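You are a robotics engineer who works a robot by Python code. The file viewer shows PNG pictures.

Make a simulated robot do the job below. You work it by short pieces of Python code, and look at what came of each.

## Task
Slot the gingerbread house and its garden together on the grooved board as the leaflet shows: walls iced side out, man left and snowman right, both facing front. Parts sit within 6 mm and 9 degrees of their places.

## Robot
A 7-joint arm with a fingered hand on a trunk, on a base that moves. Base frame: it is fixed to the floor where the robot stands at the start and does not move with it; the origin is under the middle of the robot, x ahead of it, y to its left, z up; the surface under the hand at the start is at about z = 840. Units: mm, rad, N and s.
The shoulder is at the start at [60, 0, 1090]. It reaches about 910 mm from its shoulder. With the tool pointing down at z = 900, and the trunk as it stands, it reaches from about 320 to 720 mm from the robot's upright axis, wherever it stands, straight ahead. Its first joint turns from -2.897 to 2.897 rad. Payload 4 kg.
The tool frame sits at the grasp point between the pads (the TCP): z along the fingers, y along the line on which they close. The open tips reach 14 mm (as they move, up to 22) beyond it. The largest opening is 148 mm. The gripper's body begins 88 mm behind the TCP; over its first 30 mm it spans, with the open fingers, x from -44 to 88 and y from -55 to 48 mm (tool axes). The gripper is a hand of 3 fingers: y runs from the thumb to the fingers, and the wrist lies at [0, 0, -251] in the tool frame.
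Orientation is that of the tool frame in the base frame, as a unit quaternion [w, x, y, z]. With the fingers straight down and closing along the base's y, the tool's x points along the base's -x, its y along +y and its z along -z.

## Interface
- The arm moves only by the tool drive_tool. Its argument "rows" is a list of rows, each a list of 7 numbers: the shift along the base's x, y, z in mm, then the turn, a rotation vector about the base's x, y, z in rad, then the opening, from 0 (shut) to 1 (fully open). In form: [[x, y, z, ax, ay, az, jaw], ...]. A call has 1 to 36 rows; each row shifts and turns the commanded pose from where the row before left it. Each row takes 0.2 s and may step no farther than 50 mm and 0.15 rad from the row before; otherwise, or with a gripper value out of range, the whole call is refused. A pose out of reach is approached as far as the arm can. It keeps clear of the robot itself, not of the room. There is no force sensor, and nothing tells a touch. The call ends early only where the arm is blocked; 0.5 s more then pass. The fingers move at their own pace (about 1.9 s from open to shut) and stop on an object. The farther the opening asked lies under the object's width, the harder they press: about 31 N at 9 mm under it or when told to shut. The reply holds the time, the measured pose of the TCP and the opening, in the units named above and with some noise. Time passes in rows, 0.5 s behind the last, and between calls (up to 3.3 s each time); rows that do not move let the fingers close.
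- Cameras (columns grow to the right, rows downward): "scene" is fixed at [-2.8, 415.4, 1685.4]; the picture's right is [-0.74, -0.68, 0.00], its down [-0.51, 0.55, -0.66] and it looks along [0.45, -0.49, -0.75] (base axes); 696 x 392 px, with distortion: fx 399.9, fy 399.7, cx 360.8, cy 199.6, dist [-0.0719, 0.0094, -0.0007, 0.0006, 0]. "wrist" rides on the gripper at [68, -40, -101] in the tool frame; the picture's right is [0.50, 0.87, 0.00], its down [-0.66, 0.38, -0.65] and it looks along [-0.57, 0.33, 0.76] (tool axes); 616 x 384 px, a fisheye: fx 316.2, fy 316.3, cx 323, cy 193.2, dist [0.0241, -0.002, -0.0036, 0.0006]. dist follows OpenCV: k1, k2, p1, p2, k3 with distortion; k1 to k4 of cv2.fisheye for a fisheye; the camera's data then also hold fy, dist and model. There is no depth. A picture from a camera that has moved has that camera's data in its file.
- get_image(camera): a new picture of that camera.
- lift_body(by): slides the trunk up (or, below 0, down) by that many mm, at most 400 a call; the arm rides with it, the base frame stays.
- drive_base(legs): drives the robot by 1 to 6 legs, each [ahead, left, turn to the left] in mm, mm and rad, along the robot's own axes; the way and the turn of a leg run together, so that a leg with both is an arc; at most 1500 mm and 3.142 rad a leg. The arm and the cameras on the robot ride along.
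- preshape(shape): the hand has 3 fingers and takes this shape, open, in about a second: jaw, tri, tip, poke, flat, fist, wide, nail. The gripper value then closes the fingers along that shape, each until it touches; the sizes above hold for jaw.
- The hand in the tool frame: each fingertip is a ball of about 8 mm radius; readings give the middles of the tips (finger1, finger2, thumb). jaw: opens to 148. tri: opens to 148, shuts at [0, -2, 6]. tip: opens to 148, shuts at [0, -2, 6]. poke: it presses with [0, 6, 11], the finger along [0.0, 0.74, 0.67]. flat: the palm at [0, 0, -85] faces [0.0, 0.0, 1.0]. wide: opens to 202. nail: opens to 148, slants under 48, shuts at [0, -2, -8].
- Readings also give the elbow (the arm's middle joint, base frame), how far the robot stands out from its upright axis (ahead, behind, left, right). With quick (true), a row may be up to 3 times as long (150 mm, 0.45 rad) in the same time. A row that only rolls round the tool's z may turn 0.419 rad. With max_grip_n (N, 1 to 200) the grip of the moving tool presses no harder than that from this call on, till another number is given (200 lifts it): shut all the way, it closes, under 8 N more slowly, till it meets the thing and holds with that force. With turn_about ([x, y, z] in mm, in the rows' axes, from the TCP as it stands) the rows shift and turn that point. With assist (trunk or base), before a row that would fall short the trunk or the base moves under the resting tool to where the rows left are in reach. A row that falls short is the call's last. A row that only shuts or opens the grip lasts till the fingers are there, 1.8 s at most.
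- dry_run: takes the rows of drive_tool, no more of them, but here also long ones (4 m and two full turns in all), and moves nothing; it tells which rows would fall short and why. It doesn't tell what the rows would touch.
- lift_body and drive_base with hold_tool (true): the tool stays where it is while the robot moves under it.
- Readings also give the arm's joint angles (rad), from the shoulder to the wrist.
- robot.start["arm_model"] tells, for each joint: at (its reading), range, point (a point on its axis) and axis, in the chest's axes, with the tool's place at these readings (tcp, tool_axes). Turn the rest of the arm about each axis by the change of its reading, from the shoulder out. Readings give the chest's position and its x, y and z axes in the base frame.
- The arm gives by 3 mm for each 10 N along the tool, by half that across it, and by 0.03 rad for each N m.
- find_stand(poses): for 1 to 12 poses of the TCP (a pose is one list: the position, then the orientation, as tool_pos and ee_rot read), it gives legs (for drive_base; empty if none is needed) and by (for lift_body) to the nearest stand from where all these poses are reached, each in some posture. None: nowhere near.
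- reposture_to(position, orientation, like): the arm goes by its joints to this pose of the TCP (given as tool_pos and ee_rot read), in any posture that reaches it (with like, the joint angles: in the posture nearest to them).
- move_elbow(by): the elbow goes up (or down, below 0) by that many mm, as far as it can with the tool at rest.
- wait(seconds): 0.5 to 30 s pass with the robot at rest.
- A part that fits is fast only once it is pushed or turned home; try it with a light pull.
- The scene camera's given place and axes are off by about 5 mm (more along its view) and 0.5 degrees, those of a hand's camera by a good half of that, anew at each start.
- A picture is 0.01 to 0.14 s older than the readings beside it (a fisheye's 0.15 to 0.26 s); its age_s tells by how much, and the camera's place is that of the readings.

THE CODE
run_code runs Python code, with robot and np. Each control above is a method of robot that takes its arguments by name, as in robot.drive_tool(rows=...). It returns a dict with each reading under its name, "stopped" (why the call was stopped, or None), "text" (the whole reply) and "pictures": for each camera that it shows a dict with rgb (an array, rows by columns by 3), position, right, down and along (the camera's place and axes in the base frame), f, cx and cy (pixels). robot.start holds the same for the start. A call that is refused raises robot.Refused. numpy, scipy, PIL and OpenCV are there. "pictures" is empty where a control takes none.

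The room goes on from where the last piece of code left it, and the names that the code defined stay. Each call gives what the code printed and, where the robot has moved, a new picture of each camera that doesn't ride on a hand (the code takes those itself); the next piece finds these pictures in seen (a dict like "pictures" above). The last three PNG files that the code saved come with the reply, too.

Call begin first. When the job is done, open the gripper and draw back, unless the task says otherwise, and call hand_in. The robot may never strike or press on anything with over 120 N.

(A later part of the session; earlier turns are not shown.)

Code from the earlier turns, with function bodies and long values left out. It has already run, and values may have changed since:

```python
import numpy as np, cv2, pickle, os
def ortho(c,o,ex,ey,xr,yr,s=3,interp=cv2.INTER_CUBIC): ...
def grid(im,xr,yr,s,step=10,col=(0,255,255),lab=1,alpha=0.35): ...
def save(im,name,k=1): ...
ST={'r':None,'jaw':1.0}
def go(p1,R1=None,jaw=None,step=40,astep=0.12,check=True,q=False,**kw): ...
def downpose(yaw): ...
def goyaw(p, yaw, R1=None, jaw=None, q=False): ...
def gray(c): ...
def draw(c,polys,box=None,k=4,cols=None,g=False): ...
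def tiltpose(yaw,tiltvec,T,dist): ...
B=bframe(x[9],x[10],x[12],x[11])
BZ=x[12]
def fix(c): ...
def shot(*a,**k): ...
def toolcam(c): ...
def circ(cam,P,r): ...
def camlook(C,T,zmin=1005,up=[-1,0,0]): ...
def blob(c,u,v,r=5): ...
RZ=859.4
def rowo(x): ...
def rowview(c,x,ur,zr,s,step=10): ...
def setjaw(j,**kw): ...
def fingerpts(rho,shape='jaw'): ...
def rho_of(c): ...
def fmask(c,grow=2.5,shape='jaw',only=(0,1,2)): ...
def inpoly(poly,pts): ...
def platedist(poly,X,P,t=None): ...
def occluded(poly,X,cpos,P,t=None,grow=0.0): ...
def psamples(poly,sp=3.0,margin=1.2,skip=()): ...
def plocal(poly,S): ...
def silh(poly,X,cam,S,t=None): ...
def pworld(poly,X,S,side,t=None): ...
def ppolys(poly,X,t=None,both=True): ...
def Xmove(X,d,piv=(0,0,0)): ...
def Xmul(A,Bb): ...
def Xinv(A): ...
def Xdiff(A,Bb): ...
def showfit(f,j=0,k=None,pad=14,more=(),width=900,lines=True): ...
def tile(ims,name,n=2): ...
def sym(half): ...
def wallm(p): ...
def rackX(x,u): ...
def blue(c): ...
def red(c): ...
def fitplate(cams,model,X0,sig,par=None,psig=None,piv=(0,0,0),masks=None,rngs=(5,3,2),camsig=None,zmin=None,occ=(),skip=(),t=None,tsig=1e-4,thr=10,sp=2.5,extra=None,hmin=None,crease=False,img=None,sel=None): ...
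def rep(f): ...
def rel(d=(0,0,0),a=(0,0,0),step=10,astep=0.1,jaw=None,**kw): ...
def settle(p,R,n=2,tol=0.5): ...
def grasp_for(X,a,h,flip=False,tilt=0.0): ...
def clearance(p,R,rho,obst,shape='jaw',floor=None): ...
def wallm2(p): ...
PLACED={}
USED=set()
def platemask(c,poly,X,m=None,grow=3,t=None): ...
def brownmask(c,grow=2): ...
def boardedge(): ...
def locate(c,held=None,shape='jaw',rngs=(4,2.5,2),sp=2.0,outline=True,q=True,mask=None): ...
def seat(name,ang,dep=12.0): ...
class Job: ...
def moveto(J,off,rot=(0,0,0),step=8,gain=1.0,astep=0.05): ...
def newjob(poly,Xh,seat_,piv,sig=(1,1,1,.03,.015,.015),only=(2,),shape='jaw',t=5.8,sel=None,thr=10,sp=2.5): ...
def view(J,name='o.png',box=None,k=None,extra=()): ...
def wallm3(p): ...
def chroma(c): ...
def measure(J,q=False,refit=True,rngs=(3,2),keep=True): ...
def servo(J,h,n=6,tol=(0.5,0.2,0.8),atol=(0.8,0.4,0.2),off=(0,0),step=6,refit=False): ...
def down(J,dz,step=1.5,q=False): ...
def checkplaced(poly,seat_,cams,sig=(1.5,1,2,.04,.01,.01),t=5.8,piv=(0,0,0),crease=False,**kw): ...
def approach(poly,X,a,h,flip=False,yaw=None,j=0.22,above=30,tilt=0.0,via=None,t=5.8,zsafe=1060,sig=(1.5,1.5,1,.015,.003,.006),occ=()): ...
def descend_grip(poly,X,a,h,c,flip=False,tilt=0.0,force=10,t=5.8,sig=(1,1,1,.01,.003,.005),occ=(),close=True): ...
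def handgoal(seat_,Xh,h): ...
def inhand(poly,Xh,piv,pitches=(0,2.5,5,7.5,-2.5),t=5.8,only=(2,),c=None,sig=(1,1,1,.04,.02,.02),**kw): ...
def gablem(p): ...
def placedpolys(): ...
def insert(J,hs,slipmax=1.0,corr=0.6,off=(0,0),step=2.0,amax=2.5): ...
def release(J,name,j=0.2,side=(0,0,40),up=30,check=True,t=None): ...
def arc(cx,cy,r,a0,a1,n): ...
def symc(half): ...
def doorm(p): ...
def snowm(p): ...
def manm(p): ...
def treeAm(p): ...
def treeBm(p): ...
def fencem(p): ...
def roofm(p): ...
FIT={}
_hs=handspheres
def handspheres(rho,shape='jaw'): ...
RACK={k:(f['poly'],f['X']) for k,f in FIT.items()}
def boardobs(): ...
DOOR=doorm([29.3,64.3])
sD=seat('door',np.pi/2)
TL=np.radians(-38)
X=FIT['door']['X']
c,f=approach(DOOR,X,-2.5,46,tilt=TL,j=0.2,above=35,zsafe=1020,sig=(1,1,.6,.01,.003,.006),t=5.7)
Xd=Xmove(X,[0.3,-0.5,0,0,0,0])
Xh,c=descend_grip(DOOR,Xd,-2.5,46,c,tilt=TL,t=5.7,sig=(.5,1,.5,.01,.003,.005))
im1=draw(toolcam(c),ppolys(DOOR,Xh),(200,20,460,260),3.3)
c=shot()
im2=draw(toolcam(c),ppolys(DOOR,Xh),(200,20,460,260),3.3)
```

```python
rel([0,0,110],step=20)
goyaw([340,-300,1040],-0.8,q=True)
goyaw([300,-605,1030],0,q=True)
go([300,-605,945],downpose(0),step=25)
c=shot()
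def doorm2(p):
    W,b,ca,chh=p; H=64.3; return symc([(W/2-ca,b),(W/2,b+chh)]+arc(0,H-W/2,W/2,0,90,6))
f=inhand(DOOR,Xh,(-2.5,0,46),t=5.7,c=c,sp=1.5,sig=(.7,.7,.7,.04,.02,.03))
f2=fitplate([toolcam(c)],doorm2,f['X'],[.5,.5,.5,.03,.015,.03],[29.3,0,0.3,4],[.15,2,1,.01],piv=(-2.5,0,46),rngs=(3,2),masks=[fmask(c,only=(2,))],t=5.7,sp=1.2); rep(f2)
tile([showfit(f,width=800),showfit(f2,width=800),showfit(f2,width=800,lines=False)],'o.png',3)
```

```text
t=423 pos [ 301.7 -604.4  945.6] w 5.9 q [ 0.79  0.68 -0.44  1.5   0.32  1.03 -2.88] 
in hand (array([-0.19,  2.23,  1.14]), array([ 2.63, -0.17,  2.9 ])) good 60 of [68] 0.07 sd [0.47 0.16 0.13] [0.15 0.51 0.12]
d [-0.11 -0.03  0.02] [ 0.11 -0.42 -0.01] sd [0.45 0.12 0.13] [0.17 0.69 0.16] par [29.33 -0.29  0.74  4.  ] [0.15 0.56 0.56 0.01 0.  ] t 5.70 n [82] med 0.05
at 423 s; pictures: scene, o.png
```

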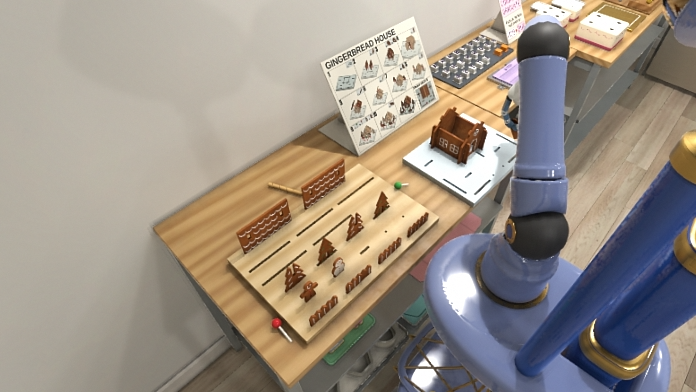

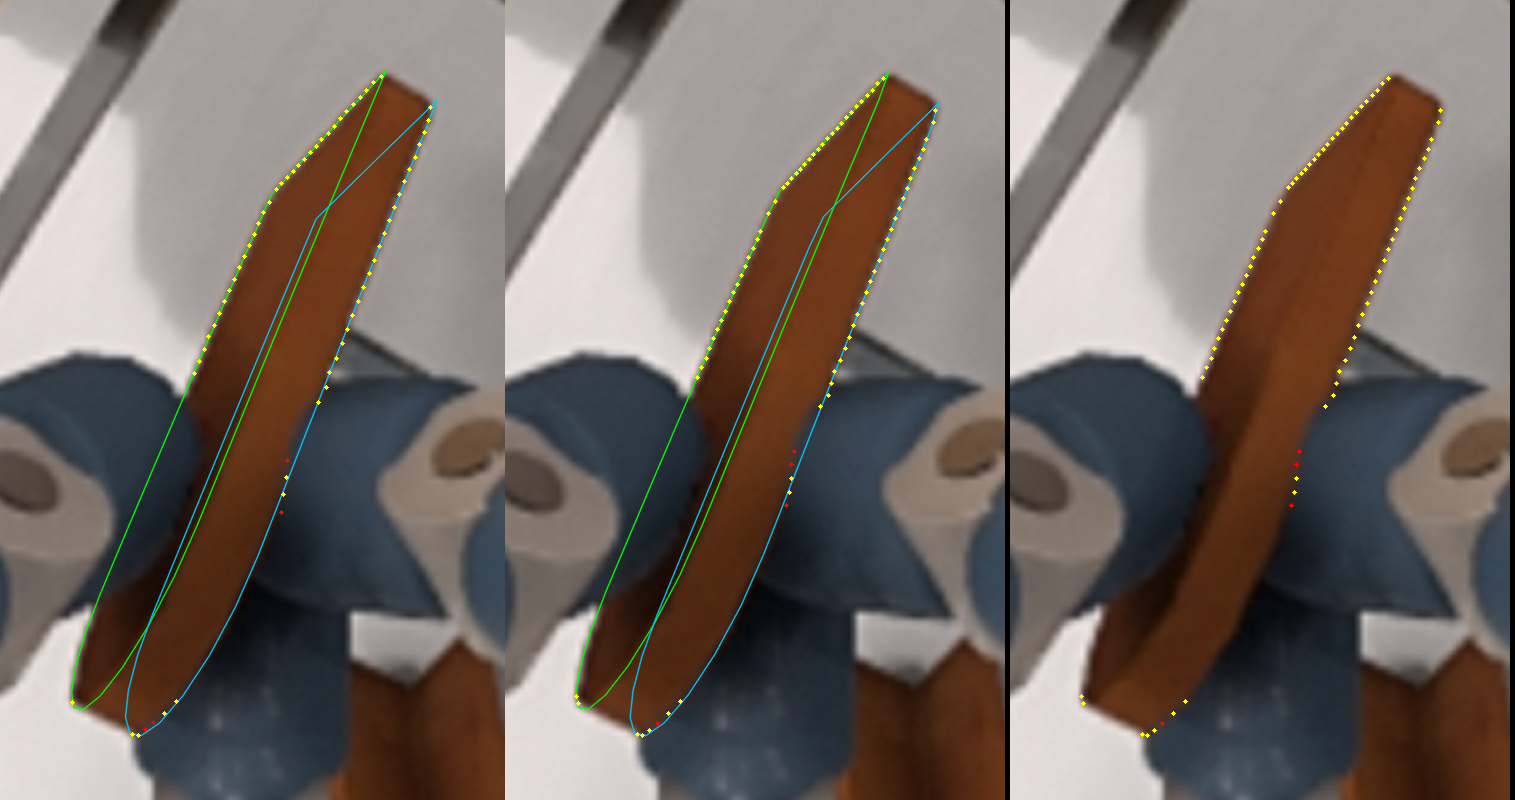

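```python
J=newjob(DOOR,f['X'],sD,(-2.5,0,46),t=5.7,sp=1.5,sig=(.3,.5,.4,.02,.005,.01))
def handat(J,off): return Xmul(Xmul(Xmul(B,J.seat),(np.array(off,float),np.eye(3))),Xinv(J.Xh))
H=handat(J,[-25,0,12+45]); print(H[0],clearance(H[0],H[1],12,boardobs(),floor=BZ))
go([H[0][0],-590,H[0][2]],H[1],step=20); go(H[0],H[1],step=20)
measure(J,refit=False)
H=handat(J,[0,0,0]); print(clearance(H[0],H[1],12,boardobs(),floor=BZ))
moveto(J,[-6,0,12+14]); measure(J,refit=False)
print(J.c['loc']['sd'])
view(J,box=(130,0,530,260),extra=placedpolys())
```

```text
[ 313.72 -502.53  954.17] {'front': 32.6, 'wallR': 35.3, 'wallL': 58.2, 'floor': 75.4, 'back': 131.9}
t=425 pos [ 314.2 -590.2  953.6] w 5.9 q [ 1.98  0.67  0.85  1.9   0.25  0.49 -3.03] 
t=426 pos [ 311.6 -501.6  953.5] w 5.9 q [ 2.25  0.65  1.18  2.22 -0.01  0.3  -2.76] 
off [-26.37   1.19  56.79] [ 0.18 -0.25  0.4 ] | slip [0. 0. 0.] [0. 0. 0.] n 0 0.00 | loc [0.02 0.19 0.79] 87 0.08
{'wallR': 6.7, 'front': 7.7, 'floor': 18.4, 'wallL': 30.7, 'back': 106.9}
off [-5.21 -0.93 26.23] [ 0.12 -0.21 -0.08] | slip [0. 0. 0.] [0. 0. 0.] n 0 0.00 | loc [-0.25  0.13  0.23] 73 0.13
[0.13 0.2  0.16 0.   0.   0.  ]
at 429 s; pictures: scene, o.png
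```

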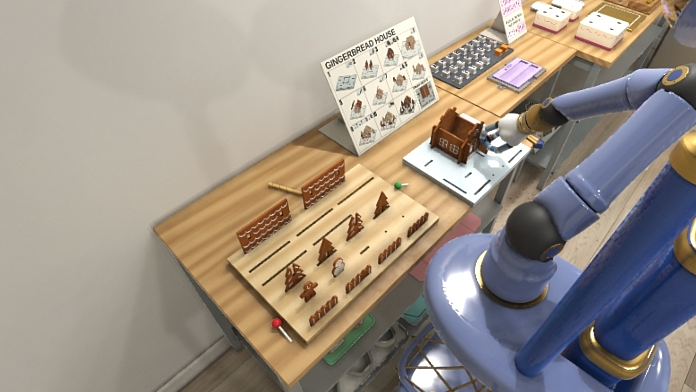

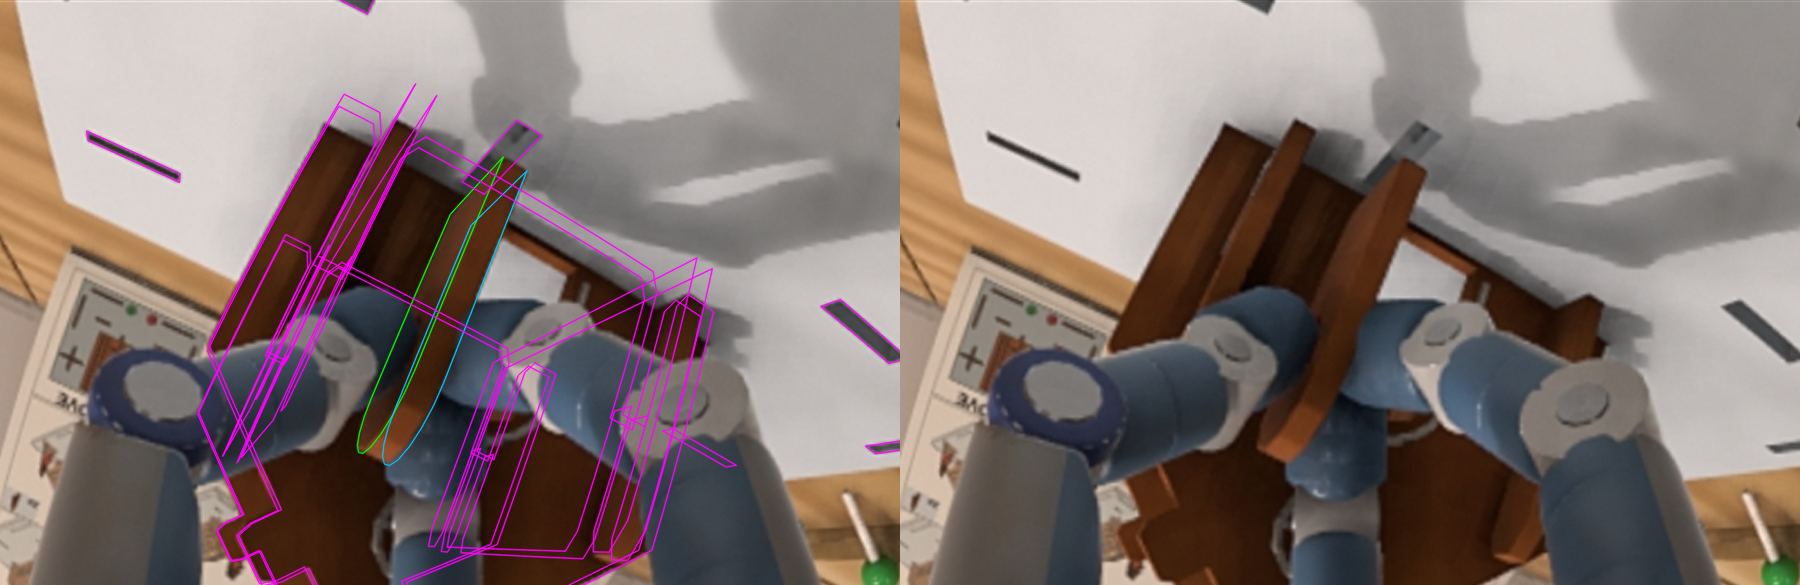

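```python
moveto(J,[0,0,12+6]); measure(J,refit=False)
ok=servo(J,12+2,n=8,tol=(.45,.22,.8),atol=(1,.6,.6)); print(ok)
view(J,box=(300,30,400,130),k=8)
```

```text
off [-1.03 -0.31 16.98] [-0.2   0.17 -0.02] | slip [0. 0. 0.] [0. 0. 0.] n 0 0.00 | loc [-0.59  0.43  0.03] 71 0.06
off [ 0.33 -0.39 14.77] [-0.19  0.2  -0.01] | slip [0. 0. 0.] [0. 0. 0.] n 0 0.00 | loc [-0.81 -0.94 -0.18] 70 0.08
off [ 0.33 -0.39 14.78] [-0.19  0.19 -0.02] | slip [0. 0. 0.] [0. 0. 0.] n 0 0.00 | loc [-0.81 -0.92 -0.17] 70 0.08
off [-0.47  0.26 13.55] [-0.19  0.19 -0.04] | slip [0. 0. 0.] [0. 0. 0.] n 0 0.00 | loc [-0.2   0.1  -0.26] 71 0.07
off [ 0.97  0.18 14.35] [-0.18  0.17 -0.01] | slip [0. 0. 0.] [0. 0. 0.] n 0 0.00 | loc [-0.57  0.69 -0.11] 69 0.09
off [-0.12  0.48 13.71] [-0.2   0.18 -0.05] | slip [0. 0. 0.] [0. 0. 0.] n 0 0.00 | loc [ 0.05  0.48 -0.11] 71 0.08
off [-0.08  0.4  13.53] [-0.2   0.18 -0.03] | slip [0. 0. 0.] [0. 0. 0.] n 0 0.00 | loc [ 0.09  0.32 -0.33] 71 0.08
off [-0.08  0.4  13.53] [-0.2   0.18 -0.03] | slip [0. 0. 0.] [0. 0. 0.] n 0 0.00 | loc [ 0.09  0.32 -0.34] 71 0.08
off [-0.76 -0.39 14.28] [-0.19  0.17 -0.03] | slip [0. 0. 0.] [0. 0. 0.] n 0 0.00 | loc [-0.29  0.19 -0.23] 72 0.10
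False
at 438 s; pictures: scene, o.png
```

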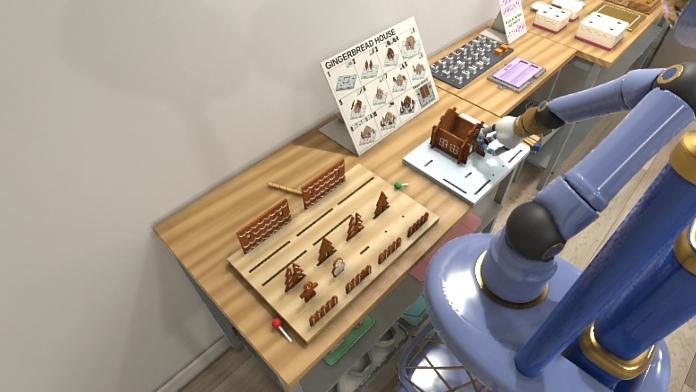

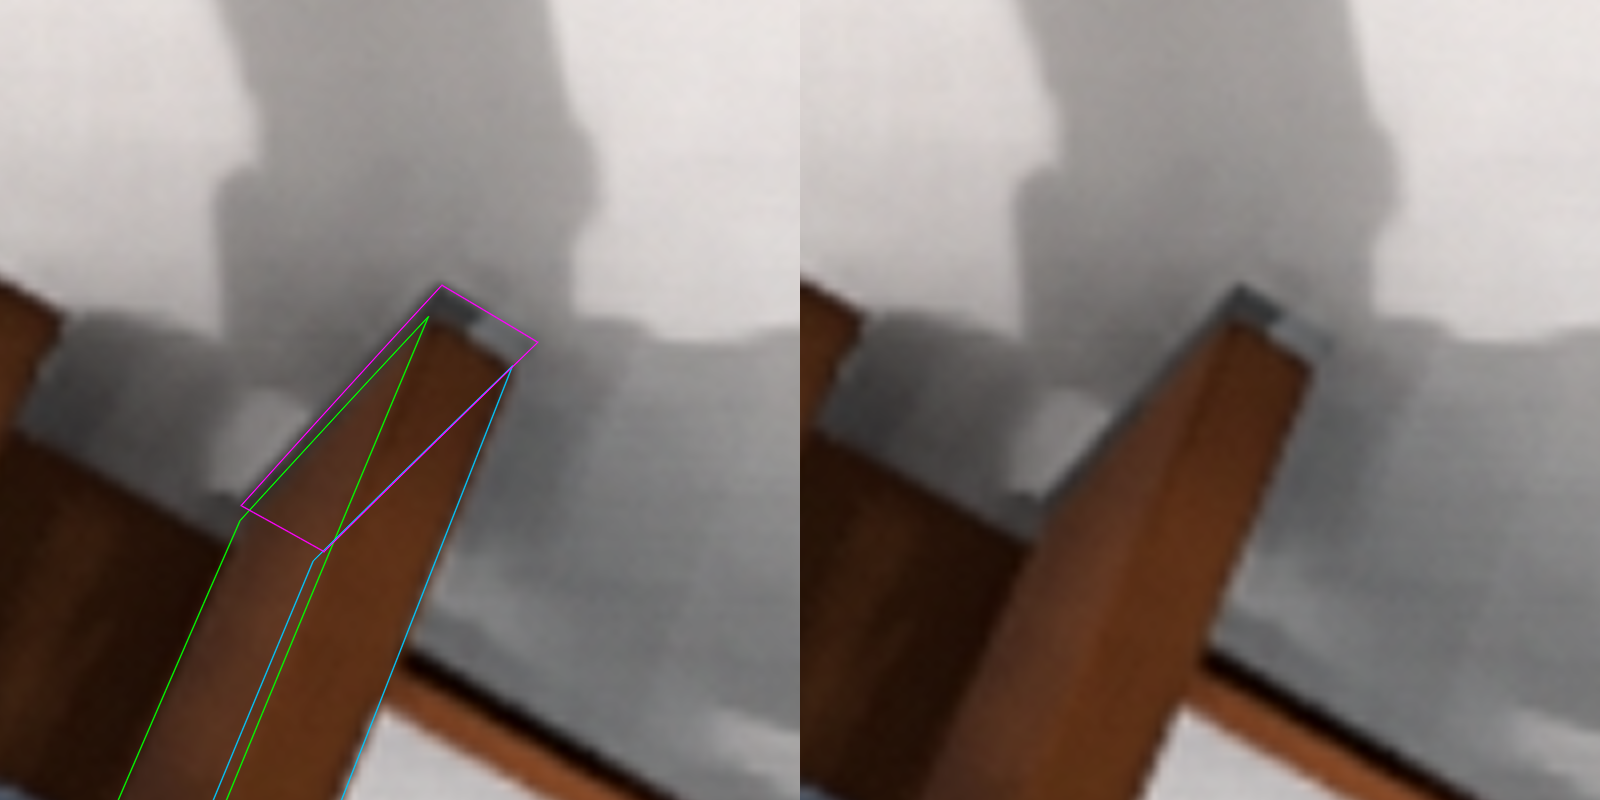

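```python
J.img=chroma; measure(J,keep=True)
ok=insert(J,[9.7],corr=0.4,slipmax=0.8,step=1.5); print(ok)
view(J,box=(290,30,400,140),k=8)
```

```text
off [-0.61 -0.06 13.72] [0.34 0.04 0.41] | slip [ 0.15  0.33 -0.56] [ 0.52 -0.13  0.44] n 63 0.17 | loc [-0.29  0.19 -0.23] 72 0.10
off [-0.28 -0.82  9.92] [0.36 0.04 0.4 ] | slip [ 0.01  0.2  -0.05] [ 0.28 -0.03 -0.29] n 42 0.16 | loc [-0.39 -0.04 -0.19] 73 0.08
True
at 440 s; pictures: scene, o.png
```

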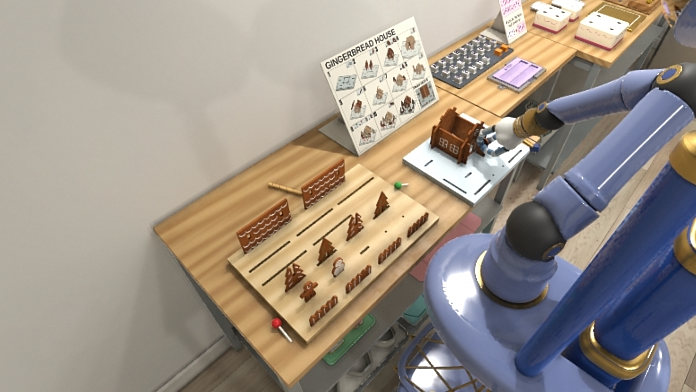

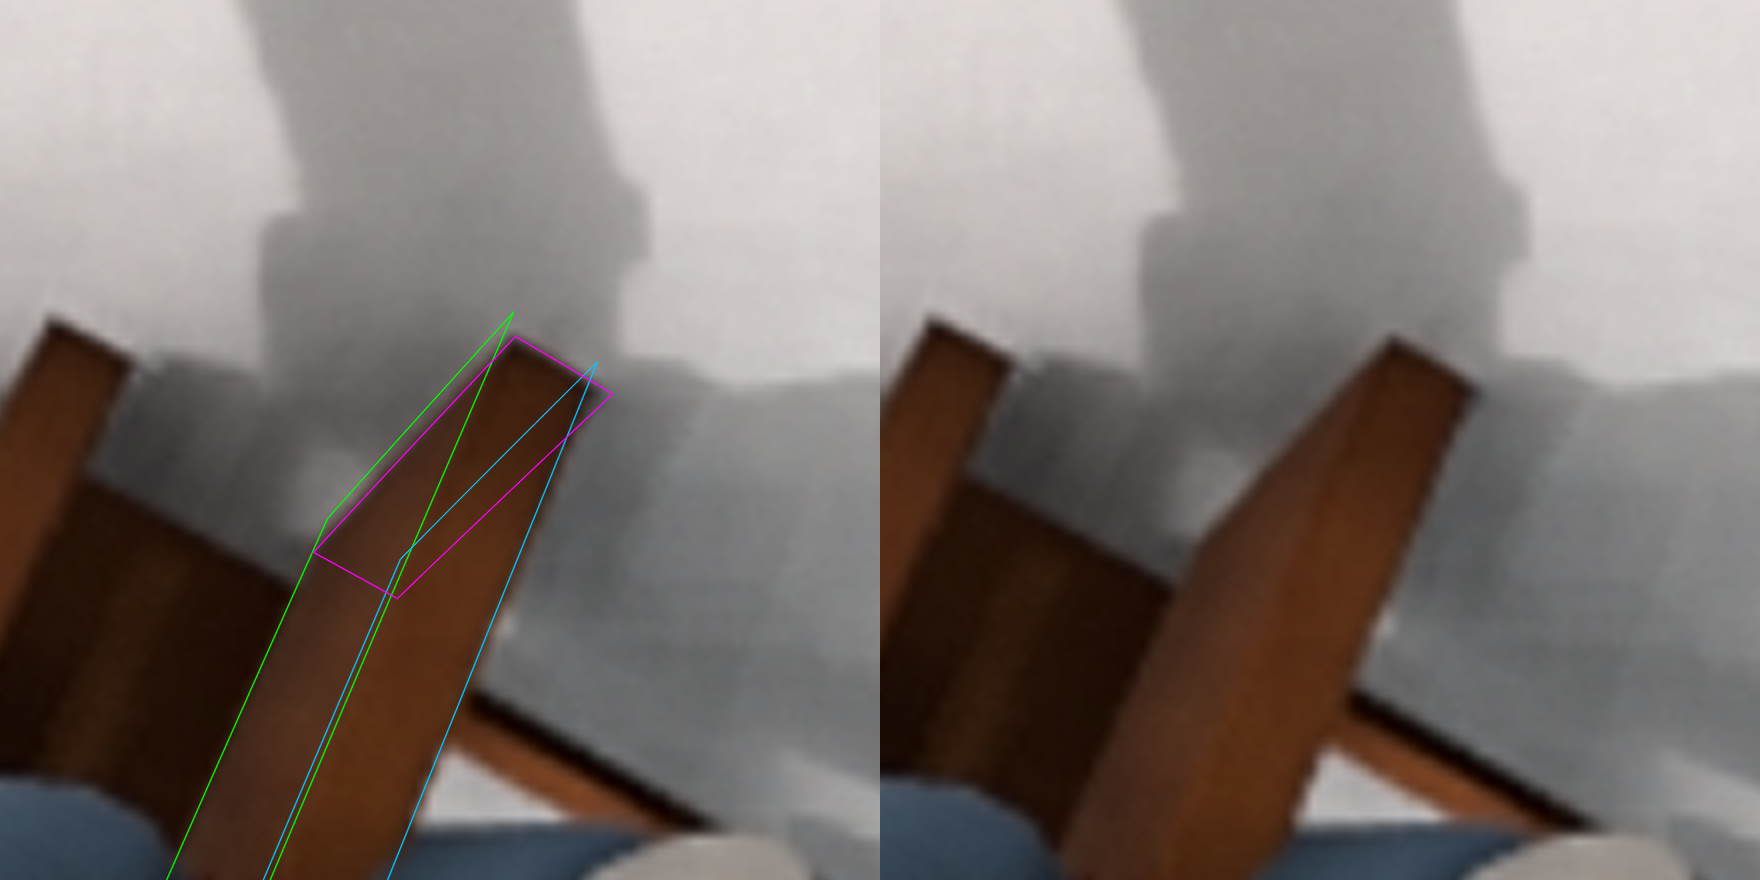

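```python
ok=insert(J,[6.5,3.5,1.2,0.0],corr=0.35,slipmax=0.8,step=1.5); print(ok)
view(J,box=(240,30,420,230),k=4.5)
```

```text
off [-0.09 -0.19  6.44] [0.34 0.02 0.4 ] | slip [ 0.01 -0.11 -0.05] [-0.09 -0.03 -0.24] n 39 0.14 | loc [-0.54  0.09  0.38] 74 0.07
off [-0.7   0.36  3.62] [0.35 0.02 0.42] | slip [ 0.02 -0.19 -0.07] [-0.19 -0.04 -0.22] n 38 0.15 | loc [-1.02  0.45 -0.19] 77 0.09
off [-0.71  0.28  1.25] [0.34 0.02 0.42] | slip [ 0.03 -0.1   0.  ] [-0.11 -0.04 -0.27] n 36 0.22 | loc [ 0.18 -0.17  0.7 ] 79 0.08
off [ 0.06 -0.65  0.75] [ 0.28 -0.02  0.41] | slip [-0.04  0.95  0.28] [ 0.19 -0.02 -0.63] n 37 0.18 | loc [-0.22 -0.05 -0.07] 78 0.07
True
at 446 s; pictures: scene, o.png
```

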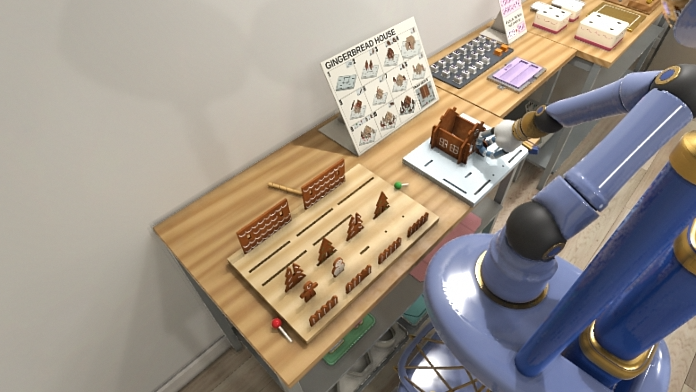

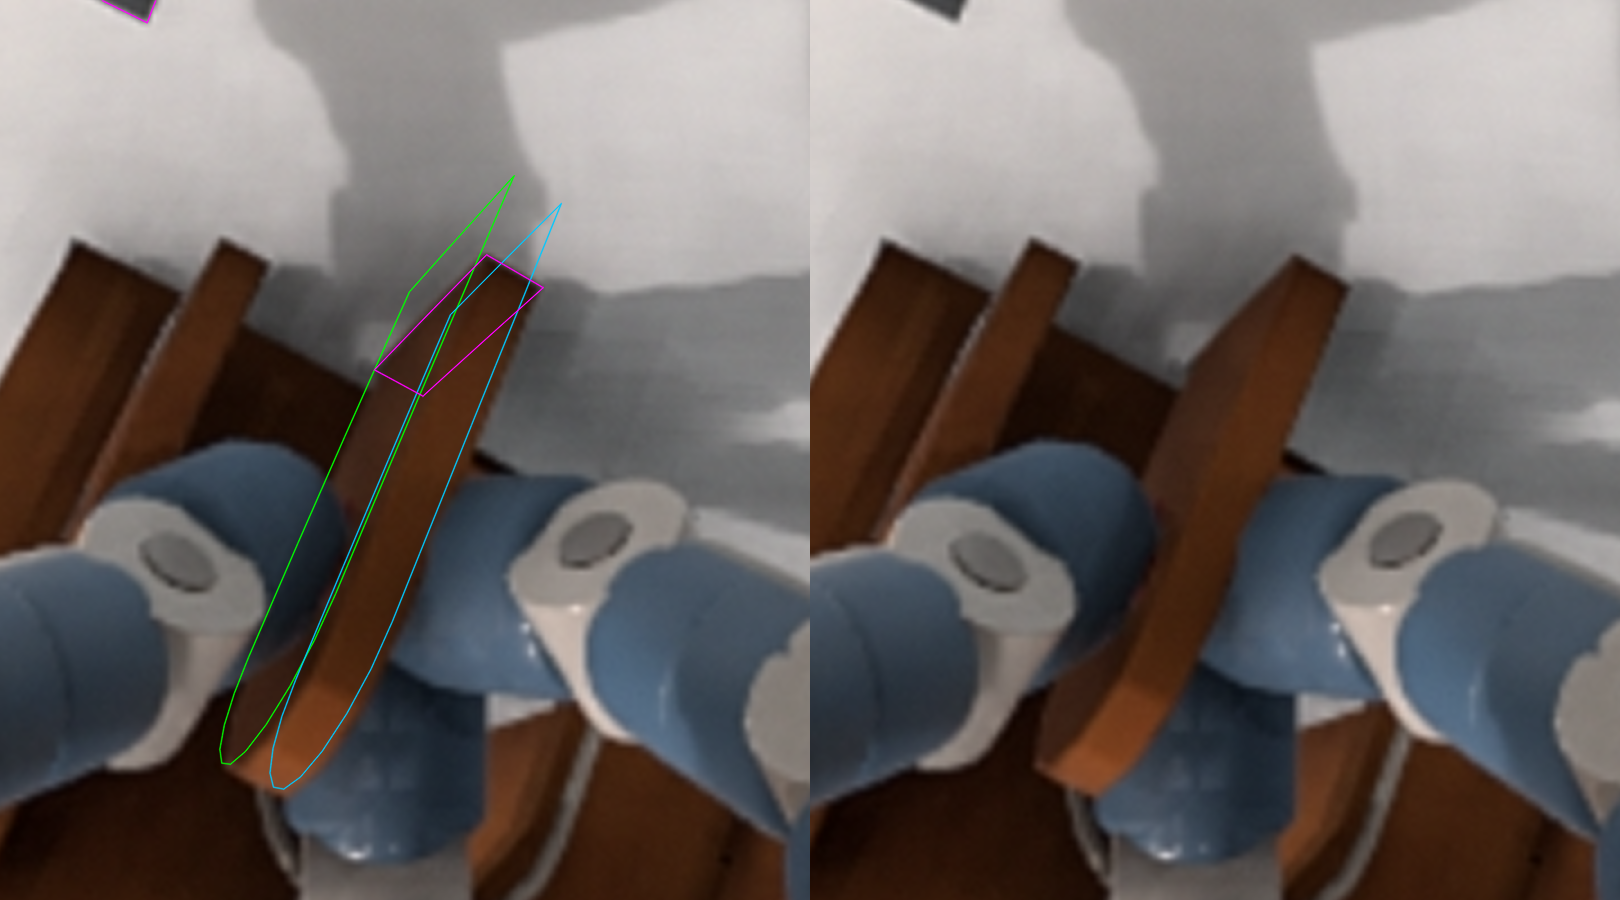

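```python
setjaw(0.13); c1=shot()
Gd=J.goal[1]
rel(Gd@[-28,0,24],step=5); c2=shot()
rel(Gd@[-20,-25,50],step=15); c3=shot()
USED.add('door')
f=checkplaced(DOOR,sD,[c1,c2,c3],t=5.7,crease=True,sp=1.5); PLACED['door']=(DOOR,Xmul(Xinv(B),f['X']))
tile([showfit(f,1,width=500),showfit(f,2,width=500),c3['rgb']],'o.png',3); print(ST['r']['text'])
```

```text
stands at [-0.02  0.4   0.27] [0.08 0.01 0.08] n [13, 27, 37] med 0.06 board shift [ 0.23 -0.52  0.03]
clock: 452.3
tool_pos: [288.0, -527.4, 971.7]
ee_rot: [0.324, 0.036, 0.945, -0.038]
grip_width: 18.8
shape: jaw
fingertips: [[15.1, 7.2, 6.5], [-15.5, 9.6, 5.8], [0.5, -17.7, 6.2]]
joint angles: [2.353, 0.717, 1.26, 2.145, -0.195, 0.421, -2.627]
elbow: [-77.4, -328.6, 1334.5]
trunk travel left (down, up): [-525.0, 65.0]
robot x, y, heading: [-2.6, -141.7, 0.003]
stands out: [325.0, 289.0, 296.0, 445.0]
chest position: [-3.8, -140.9, 1088.6]
chest axes: [[1.0, 0.0013, 0.0001], [-0.0013, 1.0, 0.0001], [-0.0001, -0.0001, 1.0]]
at 452 s; pictures: scene, o.png
```

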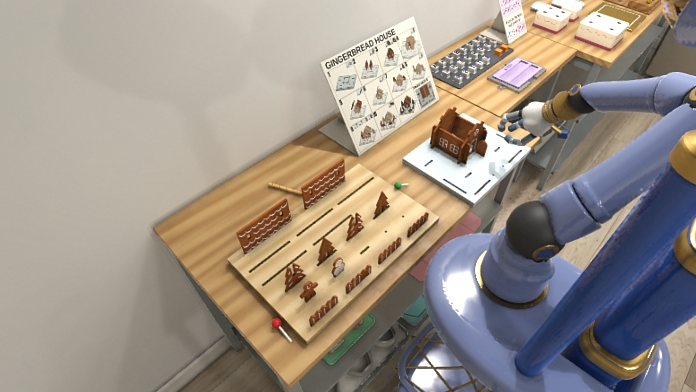

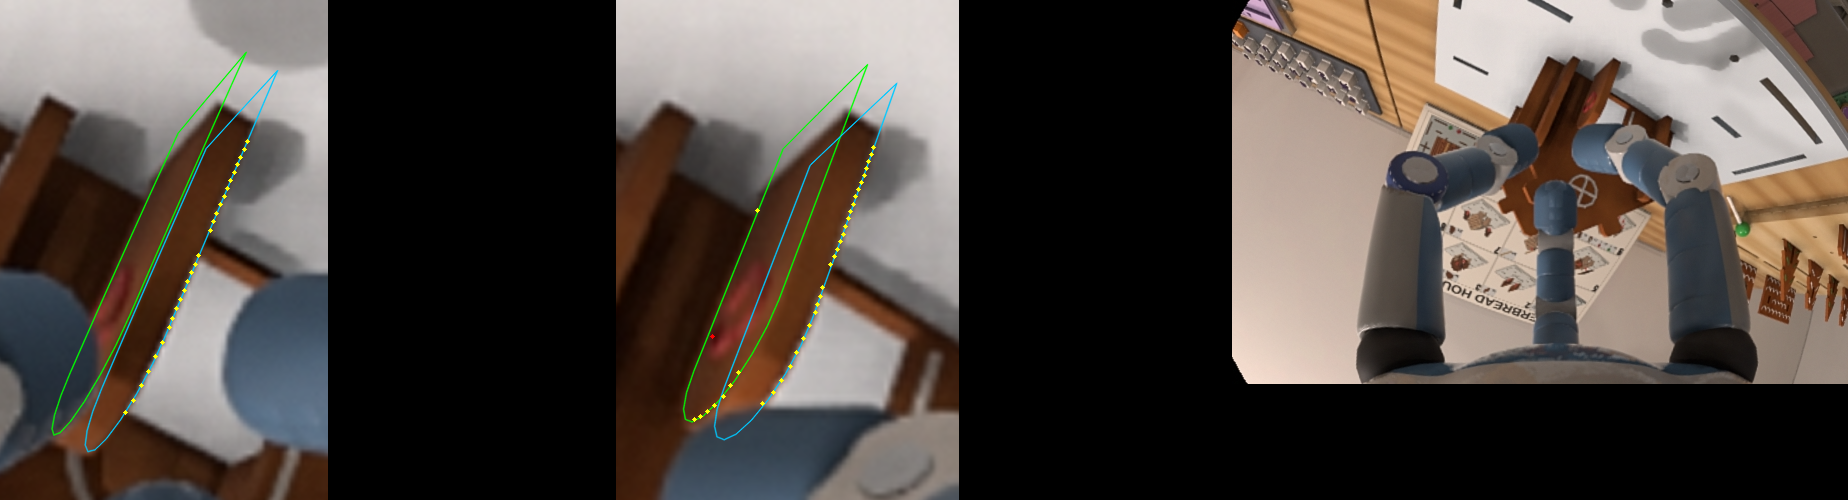

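```python
rel([0,0,70],step=20)
goyaw([330,-520,1070],-0.3); setjaw(1)
HV=[]
for yaw,T,d in [(-0.52,[420,-487,940],260),(-1.4,[420,-487,940],260),(-2.3,[420,-487,940],250),(-3.3,[420,-487,940],250)]:
    p,R,zm=tiltpose(yaw,[0,0,0],T,d)
    goyaw(p,yaw,R); HV.append(shot())
for k in ['front','back']:
    poly,X=PLACED.pop(k); cs=[locate(c,(poly,Xmul(Xinv((c['hp'],c['hR'])),Xmul(B,X)))) for c in HV]; s0=seat(k,0 if k=='front' else np.pi)
    f=fitplate(cs,gablem,Xmul(B,s0),[1,1,1e-3,.02,.01,.01],[125.2,76.5,130,3.5,32.4,14.3,11,1.1,7.9,45.6],[.1,.7,.7,.3,.5,.5,.5,.5,.01,.01],zmin=BZ+40,rngs=(3,2,2),t=5.75,crease=True,camsig=np.array([.15,.15,.15,.0004,.0004,.0004]),occ=[(p,Xmul(B,X_)) for p,X_ in PLACED.values()],sp=1.5); rep(f)
    PLACED[k]=(poly,X); FIT['g'+k]=f
def roofortho(c,X): 
    return grid(ortho(c,X[0]-X[1][:,1]*2.88,X[1][:,0],-X[1][:,2],(-80,80),(-102,-35),10),(-80,80),(-102,-35),10,5,alpha=.2)
tile([roofortho(FIT['r1']['cams'][3],FIT['r1']['X']),roofortho(FIT['r2']['cams'][2],FIT['r2']['X'])],'o.png',1)
tile([showfit(FIT['gfront'],0,width=600),showfit(FIT['gfront'],3,width=600),showfit(FIT['gback'],1,width=600),showfit(FIT['gback'],3,width=600)],'w.png')
```

```text
t=455 pos [ 330.  -520.  1071.3] w 18.9 q [ 1.62  0.5   0.95  1.55 -0.41  1.3  -1.89] 
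t=458 pos [ 330.4 -486.7 1030. ] w 146.7 q [ 1.6   0.44  0.9   1.75 -0.38  1.14 -1.64] 
t=460 pos [ 364.  -419.  1028.8] w 146.7 q [ 1.36  0.31  0.74  1.84 -0.23  1.08 -0.7 ] 
t=463 pos [ 435.6 -407.8 1021.7] w 146.7 q [ 1.03  0.43  0.55  1.66 -0.25  1.12  0.32] 
t=465 pos [ 496.6 -458.4 1023.5] w 146.7 q [ 0.82  0.64  0.31  1.28 -0.19  1.26  1.23] 
d [0.37 0.29 0.  ] [ 0.01 -0.08  0.02] sd [0.13 0.15 0.  ] [0.06 0.04 0.03] par [125.26  77.1  130.2    3.71  32.22  14.39  11.07   1.56   7.9   45.6 ] [0.08 0.15 0.15 0.13 0.17 0.17 0.06 0.2  0.01 0.01 0.  ] t 5.75 n [182, 159, 139, 187] med 0.10
d [-0.44 -0.38  0.  ] [-0.17  0.   -0.29] sd [0.13 0.18 0.  ] [0.07 0.04 0.04] par [125.18  76.98 130.03   3.45  32.35  14.01  10.95   1.25   7.9   45.6 ] [0.08 0.15 0.18 0.15 0.2  0.14 0.06 0.17 0.01 0.01 0.  ] t 5.75 n [191, 219, 70, 178] med 0.14
at 466 s; pictures: scene, o.png, w.png
```

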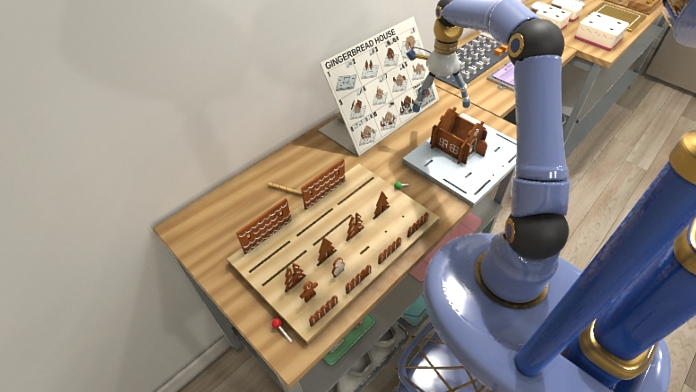

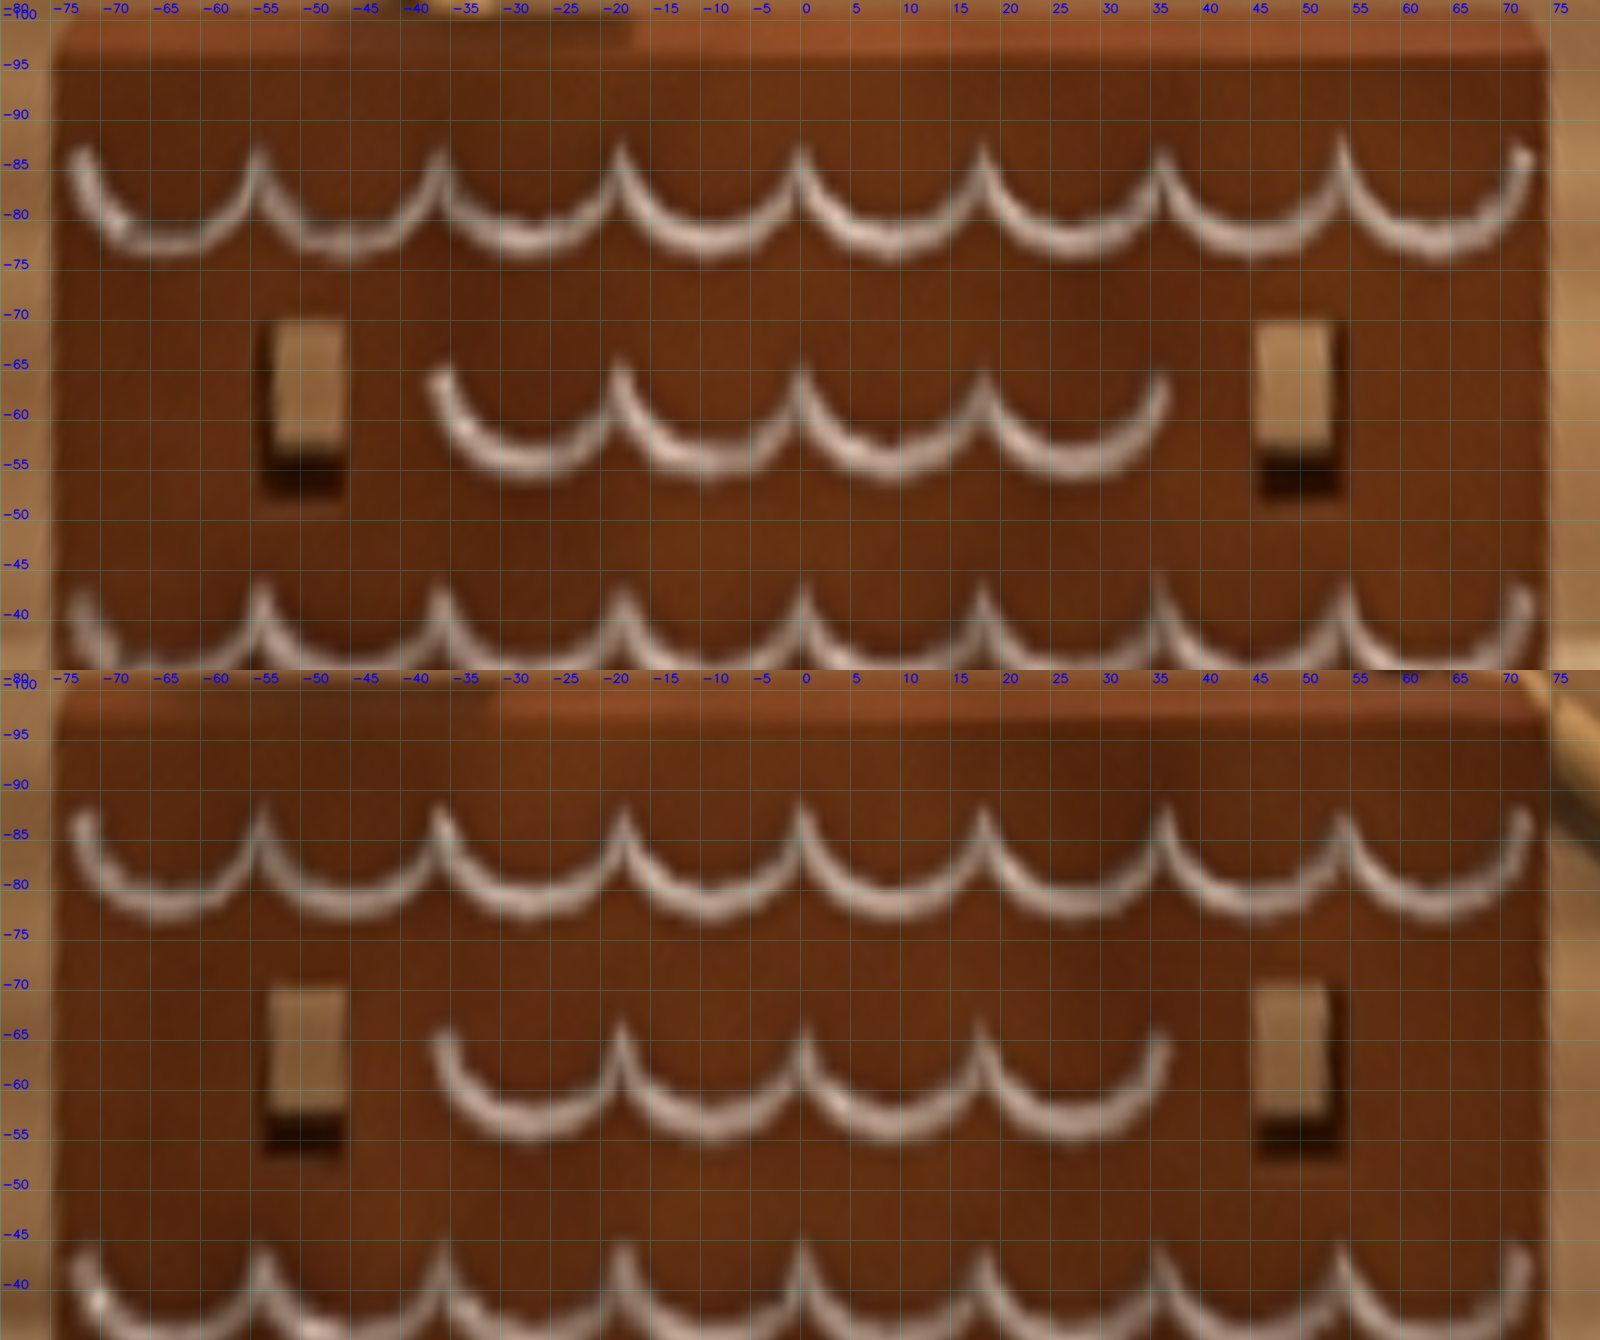

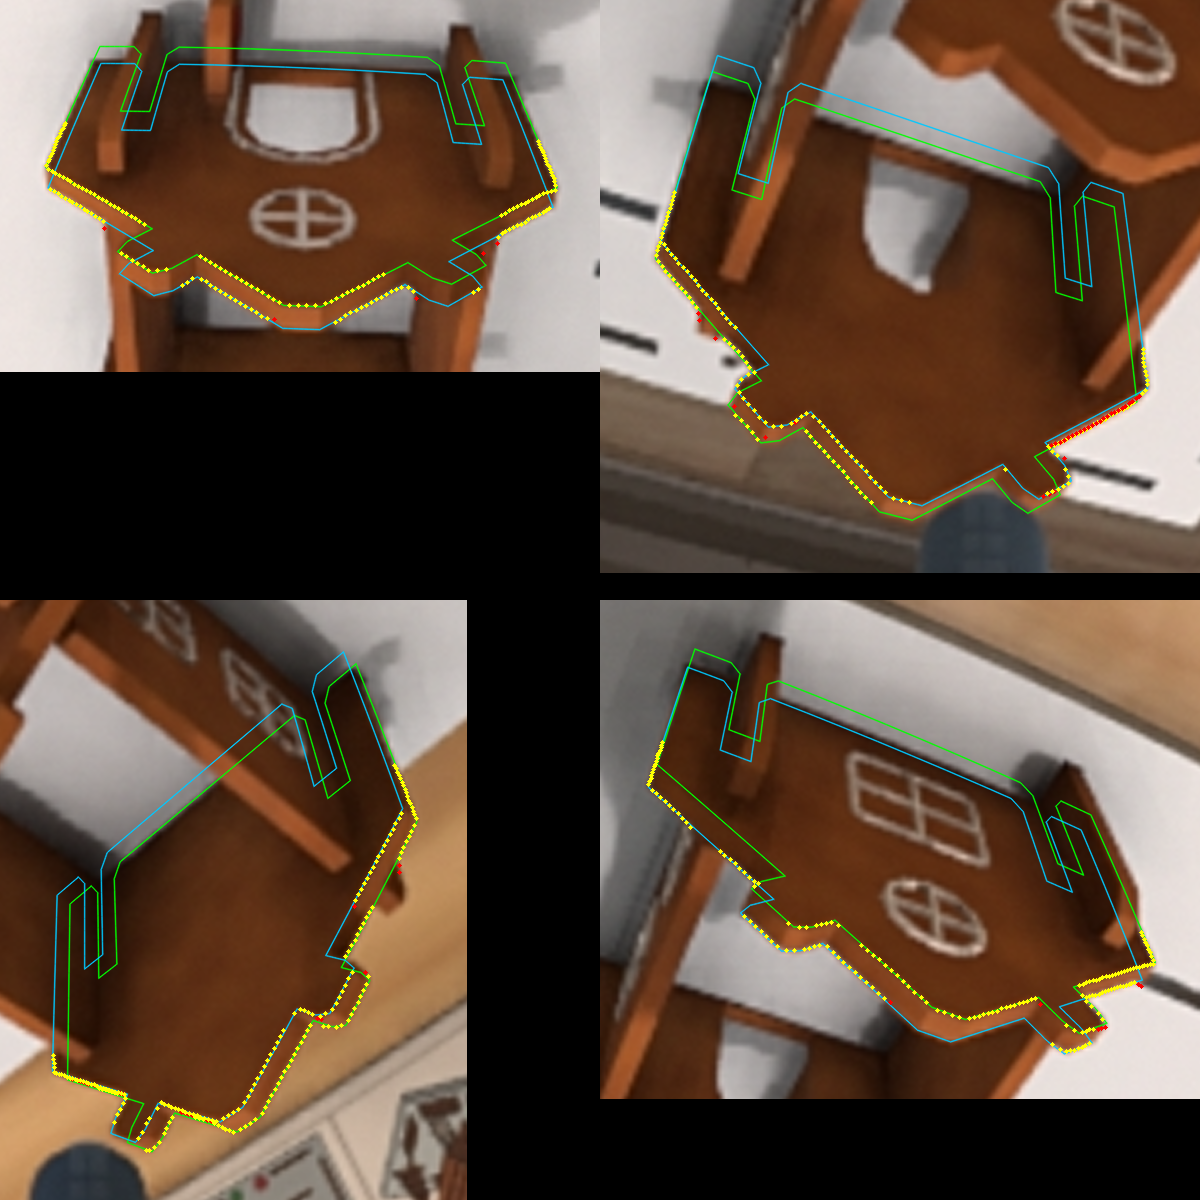

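```python
GABLE=gablem([125.2,77,130.1,3.6,32.3,14.2,11,1.4,7.9,45.6])
for k in ['front','back']: PLACED[k]=(GABLE,Xmul(Xinv(B),FIT['g'+k]['X']))
ROOF=roofm([149.6,96.5]); HOLE_H=61.3
HOLES=[np.array([(s*50-4.35,HOLE_H-8.9),(s*50+4.35,HOLE_H-8.9),(s*50+4.35,HOLE_H+8.9),(s*50-4.35,HOLE_H+8.9)]) for s in (-1,1)]
def roofseat(sg):
    A=np.array([sg*3.6,0,118.1]); E=np.array([sg*62.6,0,65.0]); e=(E-A)/np.linalg.norm(E-A); n=np.array([-e[2]*sg,0,e[0]*sg])
    o=A+e*(32.3+HOLE_H)+n*2.9+[0.4,45.75,0]; up=-e; back=-n
    return o,np.c_[np.cross(back,up),back,up]
sRR=roofseat(1); sRL=roofseat(-1); print(sRR,sRL)
obs=boardobs()
for a,h in [(0,83),(-8,83),(-12,83)]:
    p,R=grasp_for(Xmul(B,sRR),a,h); print('R',a,h,p,clearance(p,R,12,obs),list(clearance(p,R,20,obs).items())[0])
obs['roofR']=(ROOF,Xmul(B,sRR))
res_=[]
for end in (1,-1):
 for fl in (True,False):
  for tl in (45,55,65,75,85):
    for a in (62,64):
      for h in (85,81,77,73,45,41,37):
        p,R=grasp_for(Xmul(B,sRL),end*a,h,flip=fl,tilt=np.radians(tl*end))
        cl=clearance(p,R,12,obs,floor=BZ); co=clearance(p,R,17,obs,floor=BZ)
        res_.append((min(co.values()),min(cl.values()),end,fl,tl,a,h,list(co)[0]))
res_.sort(reverse=True)
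for r_ in res_[:30]: print(r_)
print([r_ for r_ in res_ if not r_[3]][:6])
```

```text
(array([75.51, 45.75, 57.64]), array([[-0.  , -0.67, -0.74],
       [ 1.  , -0.  , -0.  ],
       [ 0.  , -0.74,  0.67]])) (array([-74.71,  45.75,  57.64]), array([[-0.  ,  0.67,  0.74],
       [-1.  , -0.  , -0.  ],
       [ 0.  , -0.74,  0.67]]))
R 0 83 [ 419.86 -495.54  973.86] {'back': 8.4, 'front': 8.5, 'wallR': 39.7, 'wallL': 39.8, 'door': 71.6} ('back', 4.2)
R -8 83 [ 411.87 -495.24  973.86] {'front': 4.5, 'back': 13.1, 'wallR': 39.7, 'wallL': 39.8, 'door': 66.3} ('front', 0.7)
R -12 83 [ 407.87 -495.08  973.86] {'front': 3.5, 'back': 15.9, 'wallR': 39.7, 'wallL': 39.9, 'door': 63.8} ('front', -0.7)
(3.4, 3.4, -1, True, 85, 64, 85, 'back')
(3.4, 3.4, -1, True, 85, 64, 81, 'back')
(3.4, 3.4, -1, True, 75, 64, 81, 'back')
(3.4, 3.3, -1, True, 65, 64, 81, 'back')
(3.3, 3.3, -1, True, 85, 64, 77, 'back')
(3.3, 3.3, -1, True, 85, 64, 73, 'back')
(3.3, 3.3, -1, True, 75, 64, 77, 'back')
(3.3, 3.3, -1, True, 75, 64, 73, 'back')
(3.3, 3.3, -1, True, 65, 64, 77, 'back')
(3.3, 3.3, -1, True, 65, 64, 73, 'back')
(3.3, 3.3, -1, True, 55, 64, 77, 'back')
(3.3, 3.3, -1, True, 55, 64, 73, 'back')
(3.0, 3.0, 1, True, 85, 64, 85, 'front')
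(3.0, 3.0, 1, True, 85, 64, 81, 'front')
(3.0, 3.0, 1, True, 85, 64, 77, 'front')
(3.0, 3.0, 1, True, 85, 64, 73, 'front')
(3.0, 3.0, 1, True, 75, 64, 81, 'front')
(3.0, 3.0, 1, True, 75, 64, 77, 'front')
(3.0, 3.0, 1, True, 75, 64, 73, 'front')
(3.0, 3.0, 1, True, 65, 64, 81, 'front')
(3.0, 3.0, 1, True, 65, 64, 77, 'front')
(3.0, 3.0, 1, True, 65, 64, 73, 'front')
(3.0, 3.0, 1, True, 55, 64, 77, 'front')
(3.0, 3.0, 1, True, 55, 64, 73, 'front')
(2.9, 2.4, 1, True, 75, 64, 85, 'roofR')
(2.9, 2.4, -1, True, 75, 64, 85, 'roofR')
(2.6, 2.3, 1, True, 45, 64, 73, 'roofR')
(2.6, 2.3, -1, True, 45, 64, 73, 'roofR')
(2.2, 2.1, -1, True, 85, 64, 45, 'wallL')
(1.4, 1.4, -1, True, 85, 62, 85, 'back')
[(-3.4, -3.2, -1, False, 65, 64, 45, 'wallL'), (-3.9, -3.7, 1, False, 65, 64, 45, 'wallL'), (-4.4, -1.4, 1, False, 85, 64, 73, 'roofR'), (-4.4, -1.4, -1, False, 85, 64, 73, 'roofR'), (-4.6, -4.3, -1, False, 65, 64, 41, 'wallL'), (-4.7, -5.5, -1, False, 65, 64, 37, 'wallL')]
at 466 s; pictures: none, as the robot has not moved
```

```python
X=FIT['r2']['X']; X=Xmove(X,[0,0,0.4,0,0,0])
c,f=approach(ROOF,X,0,83,zsafe=1080,via=[([480,-250,1080],-2.4)],t=5.75)
im1=draw(c,ppolys(ROOF,f['X']),k=1.5)
Xh,c=descend_grip(ROOF,f['X'],0,83,c,force=16,t=5.75)
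rel([0,0,20],step=4); c2=shot()
tile([im1,draw(toolcam(c2),ppolys(ROOF,Xh),k=1.5)],'o.png')
```

```text
d [0.29 0.51 0.03] [-0.19 -0.    0.09] sd [0.97 0.72 0.73] [0.43 0.17 0.07] par [] [0.] t 5.75 n [86] med 0.06
grip point off [ 0.32  1.72 -0.3 ] n [100] 0.08
grip point off [-0.92  0.57 -0.59] n [106] 0.11
grip 7.0 [[6.0, 4.5, 3.8], [-5.5, 5.5, 5.0], [0.2, -12.1, 5.3]]
at 484 s; pictures: scene, o.png
```

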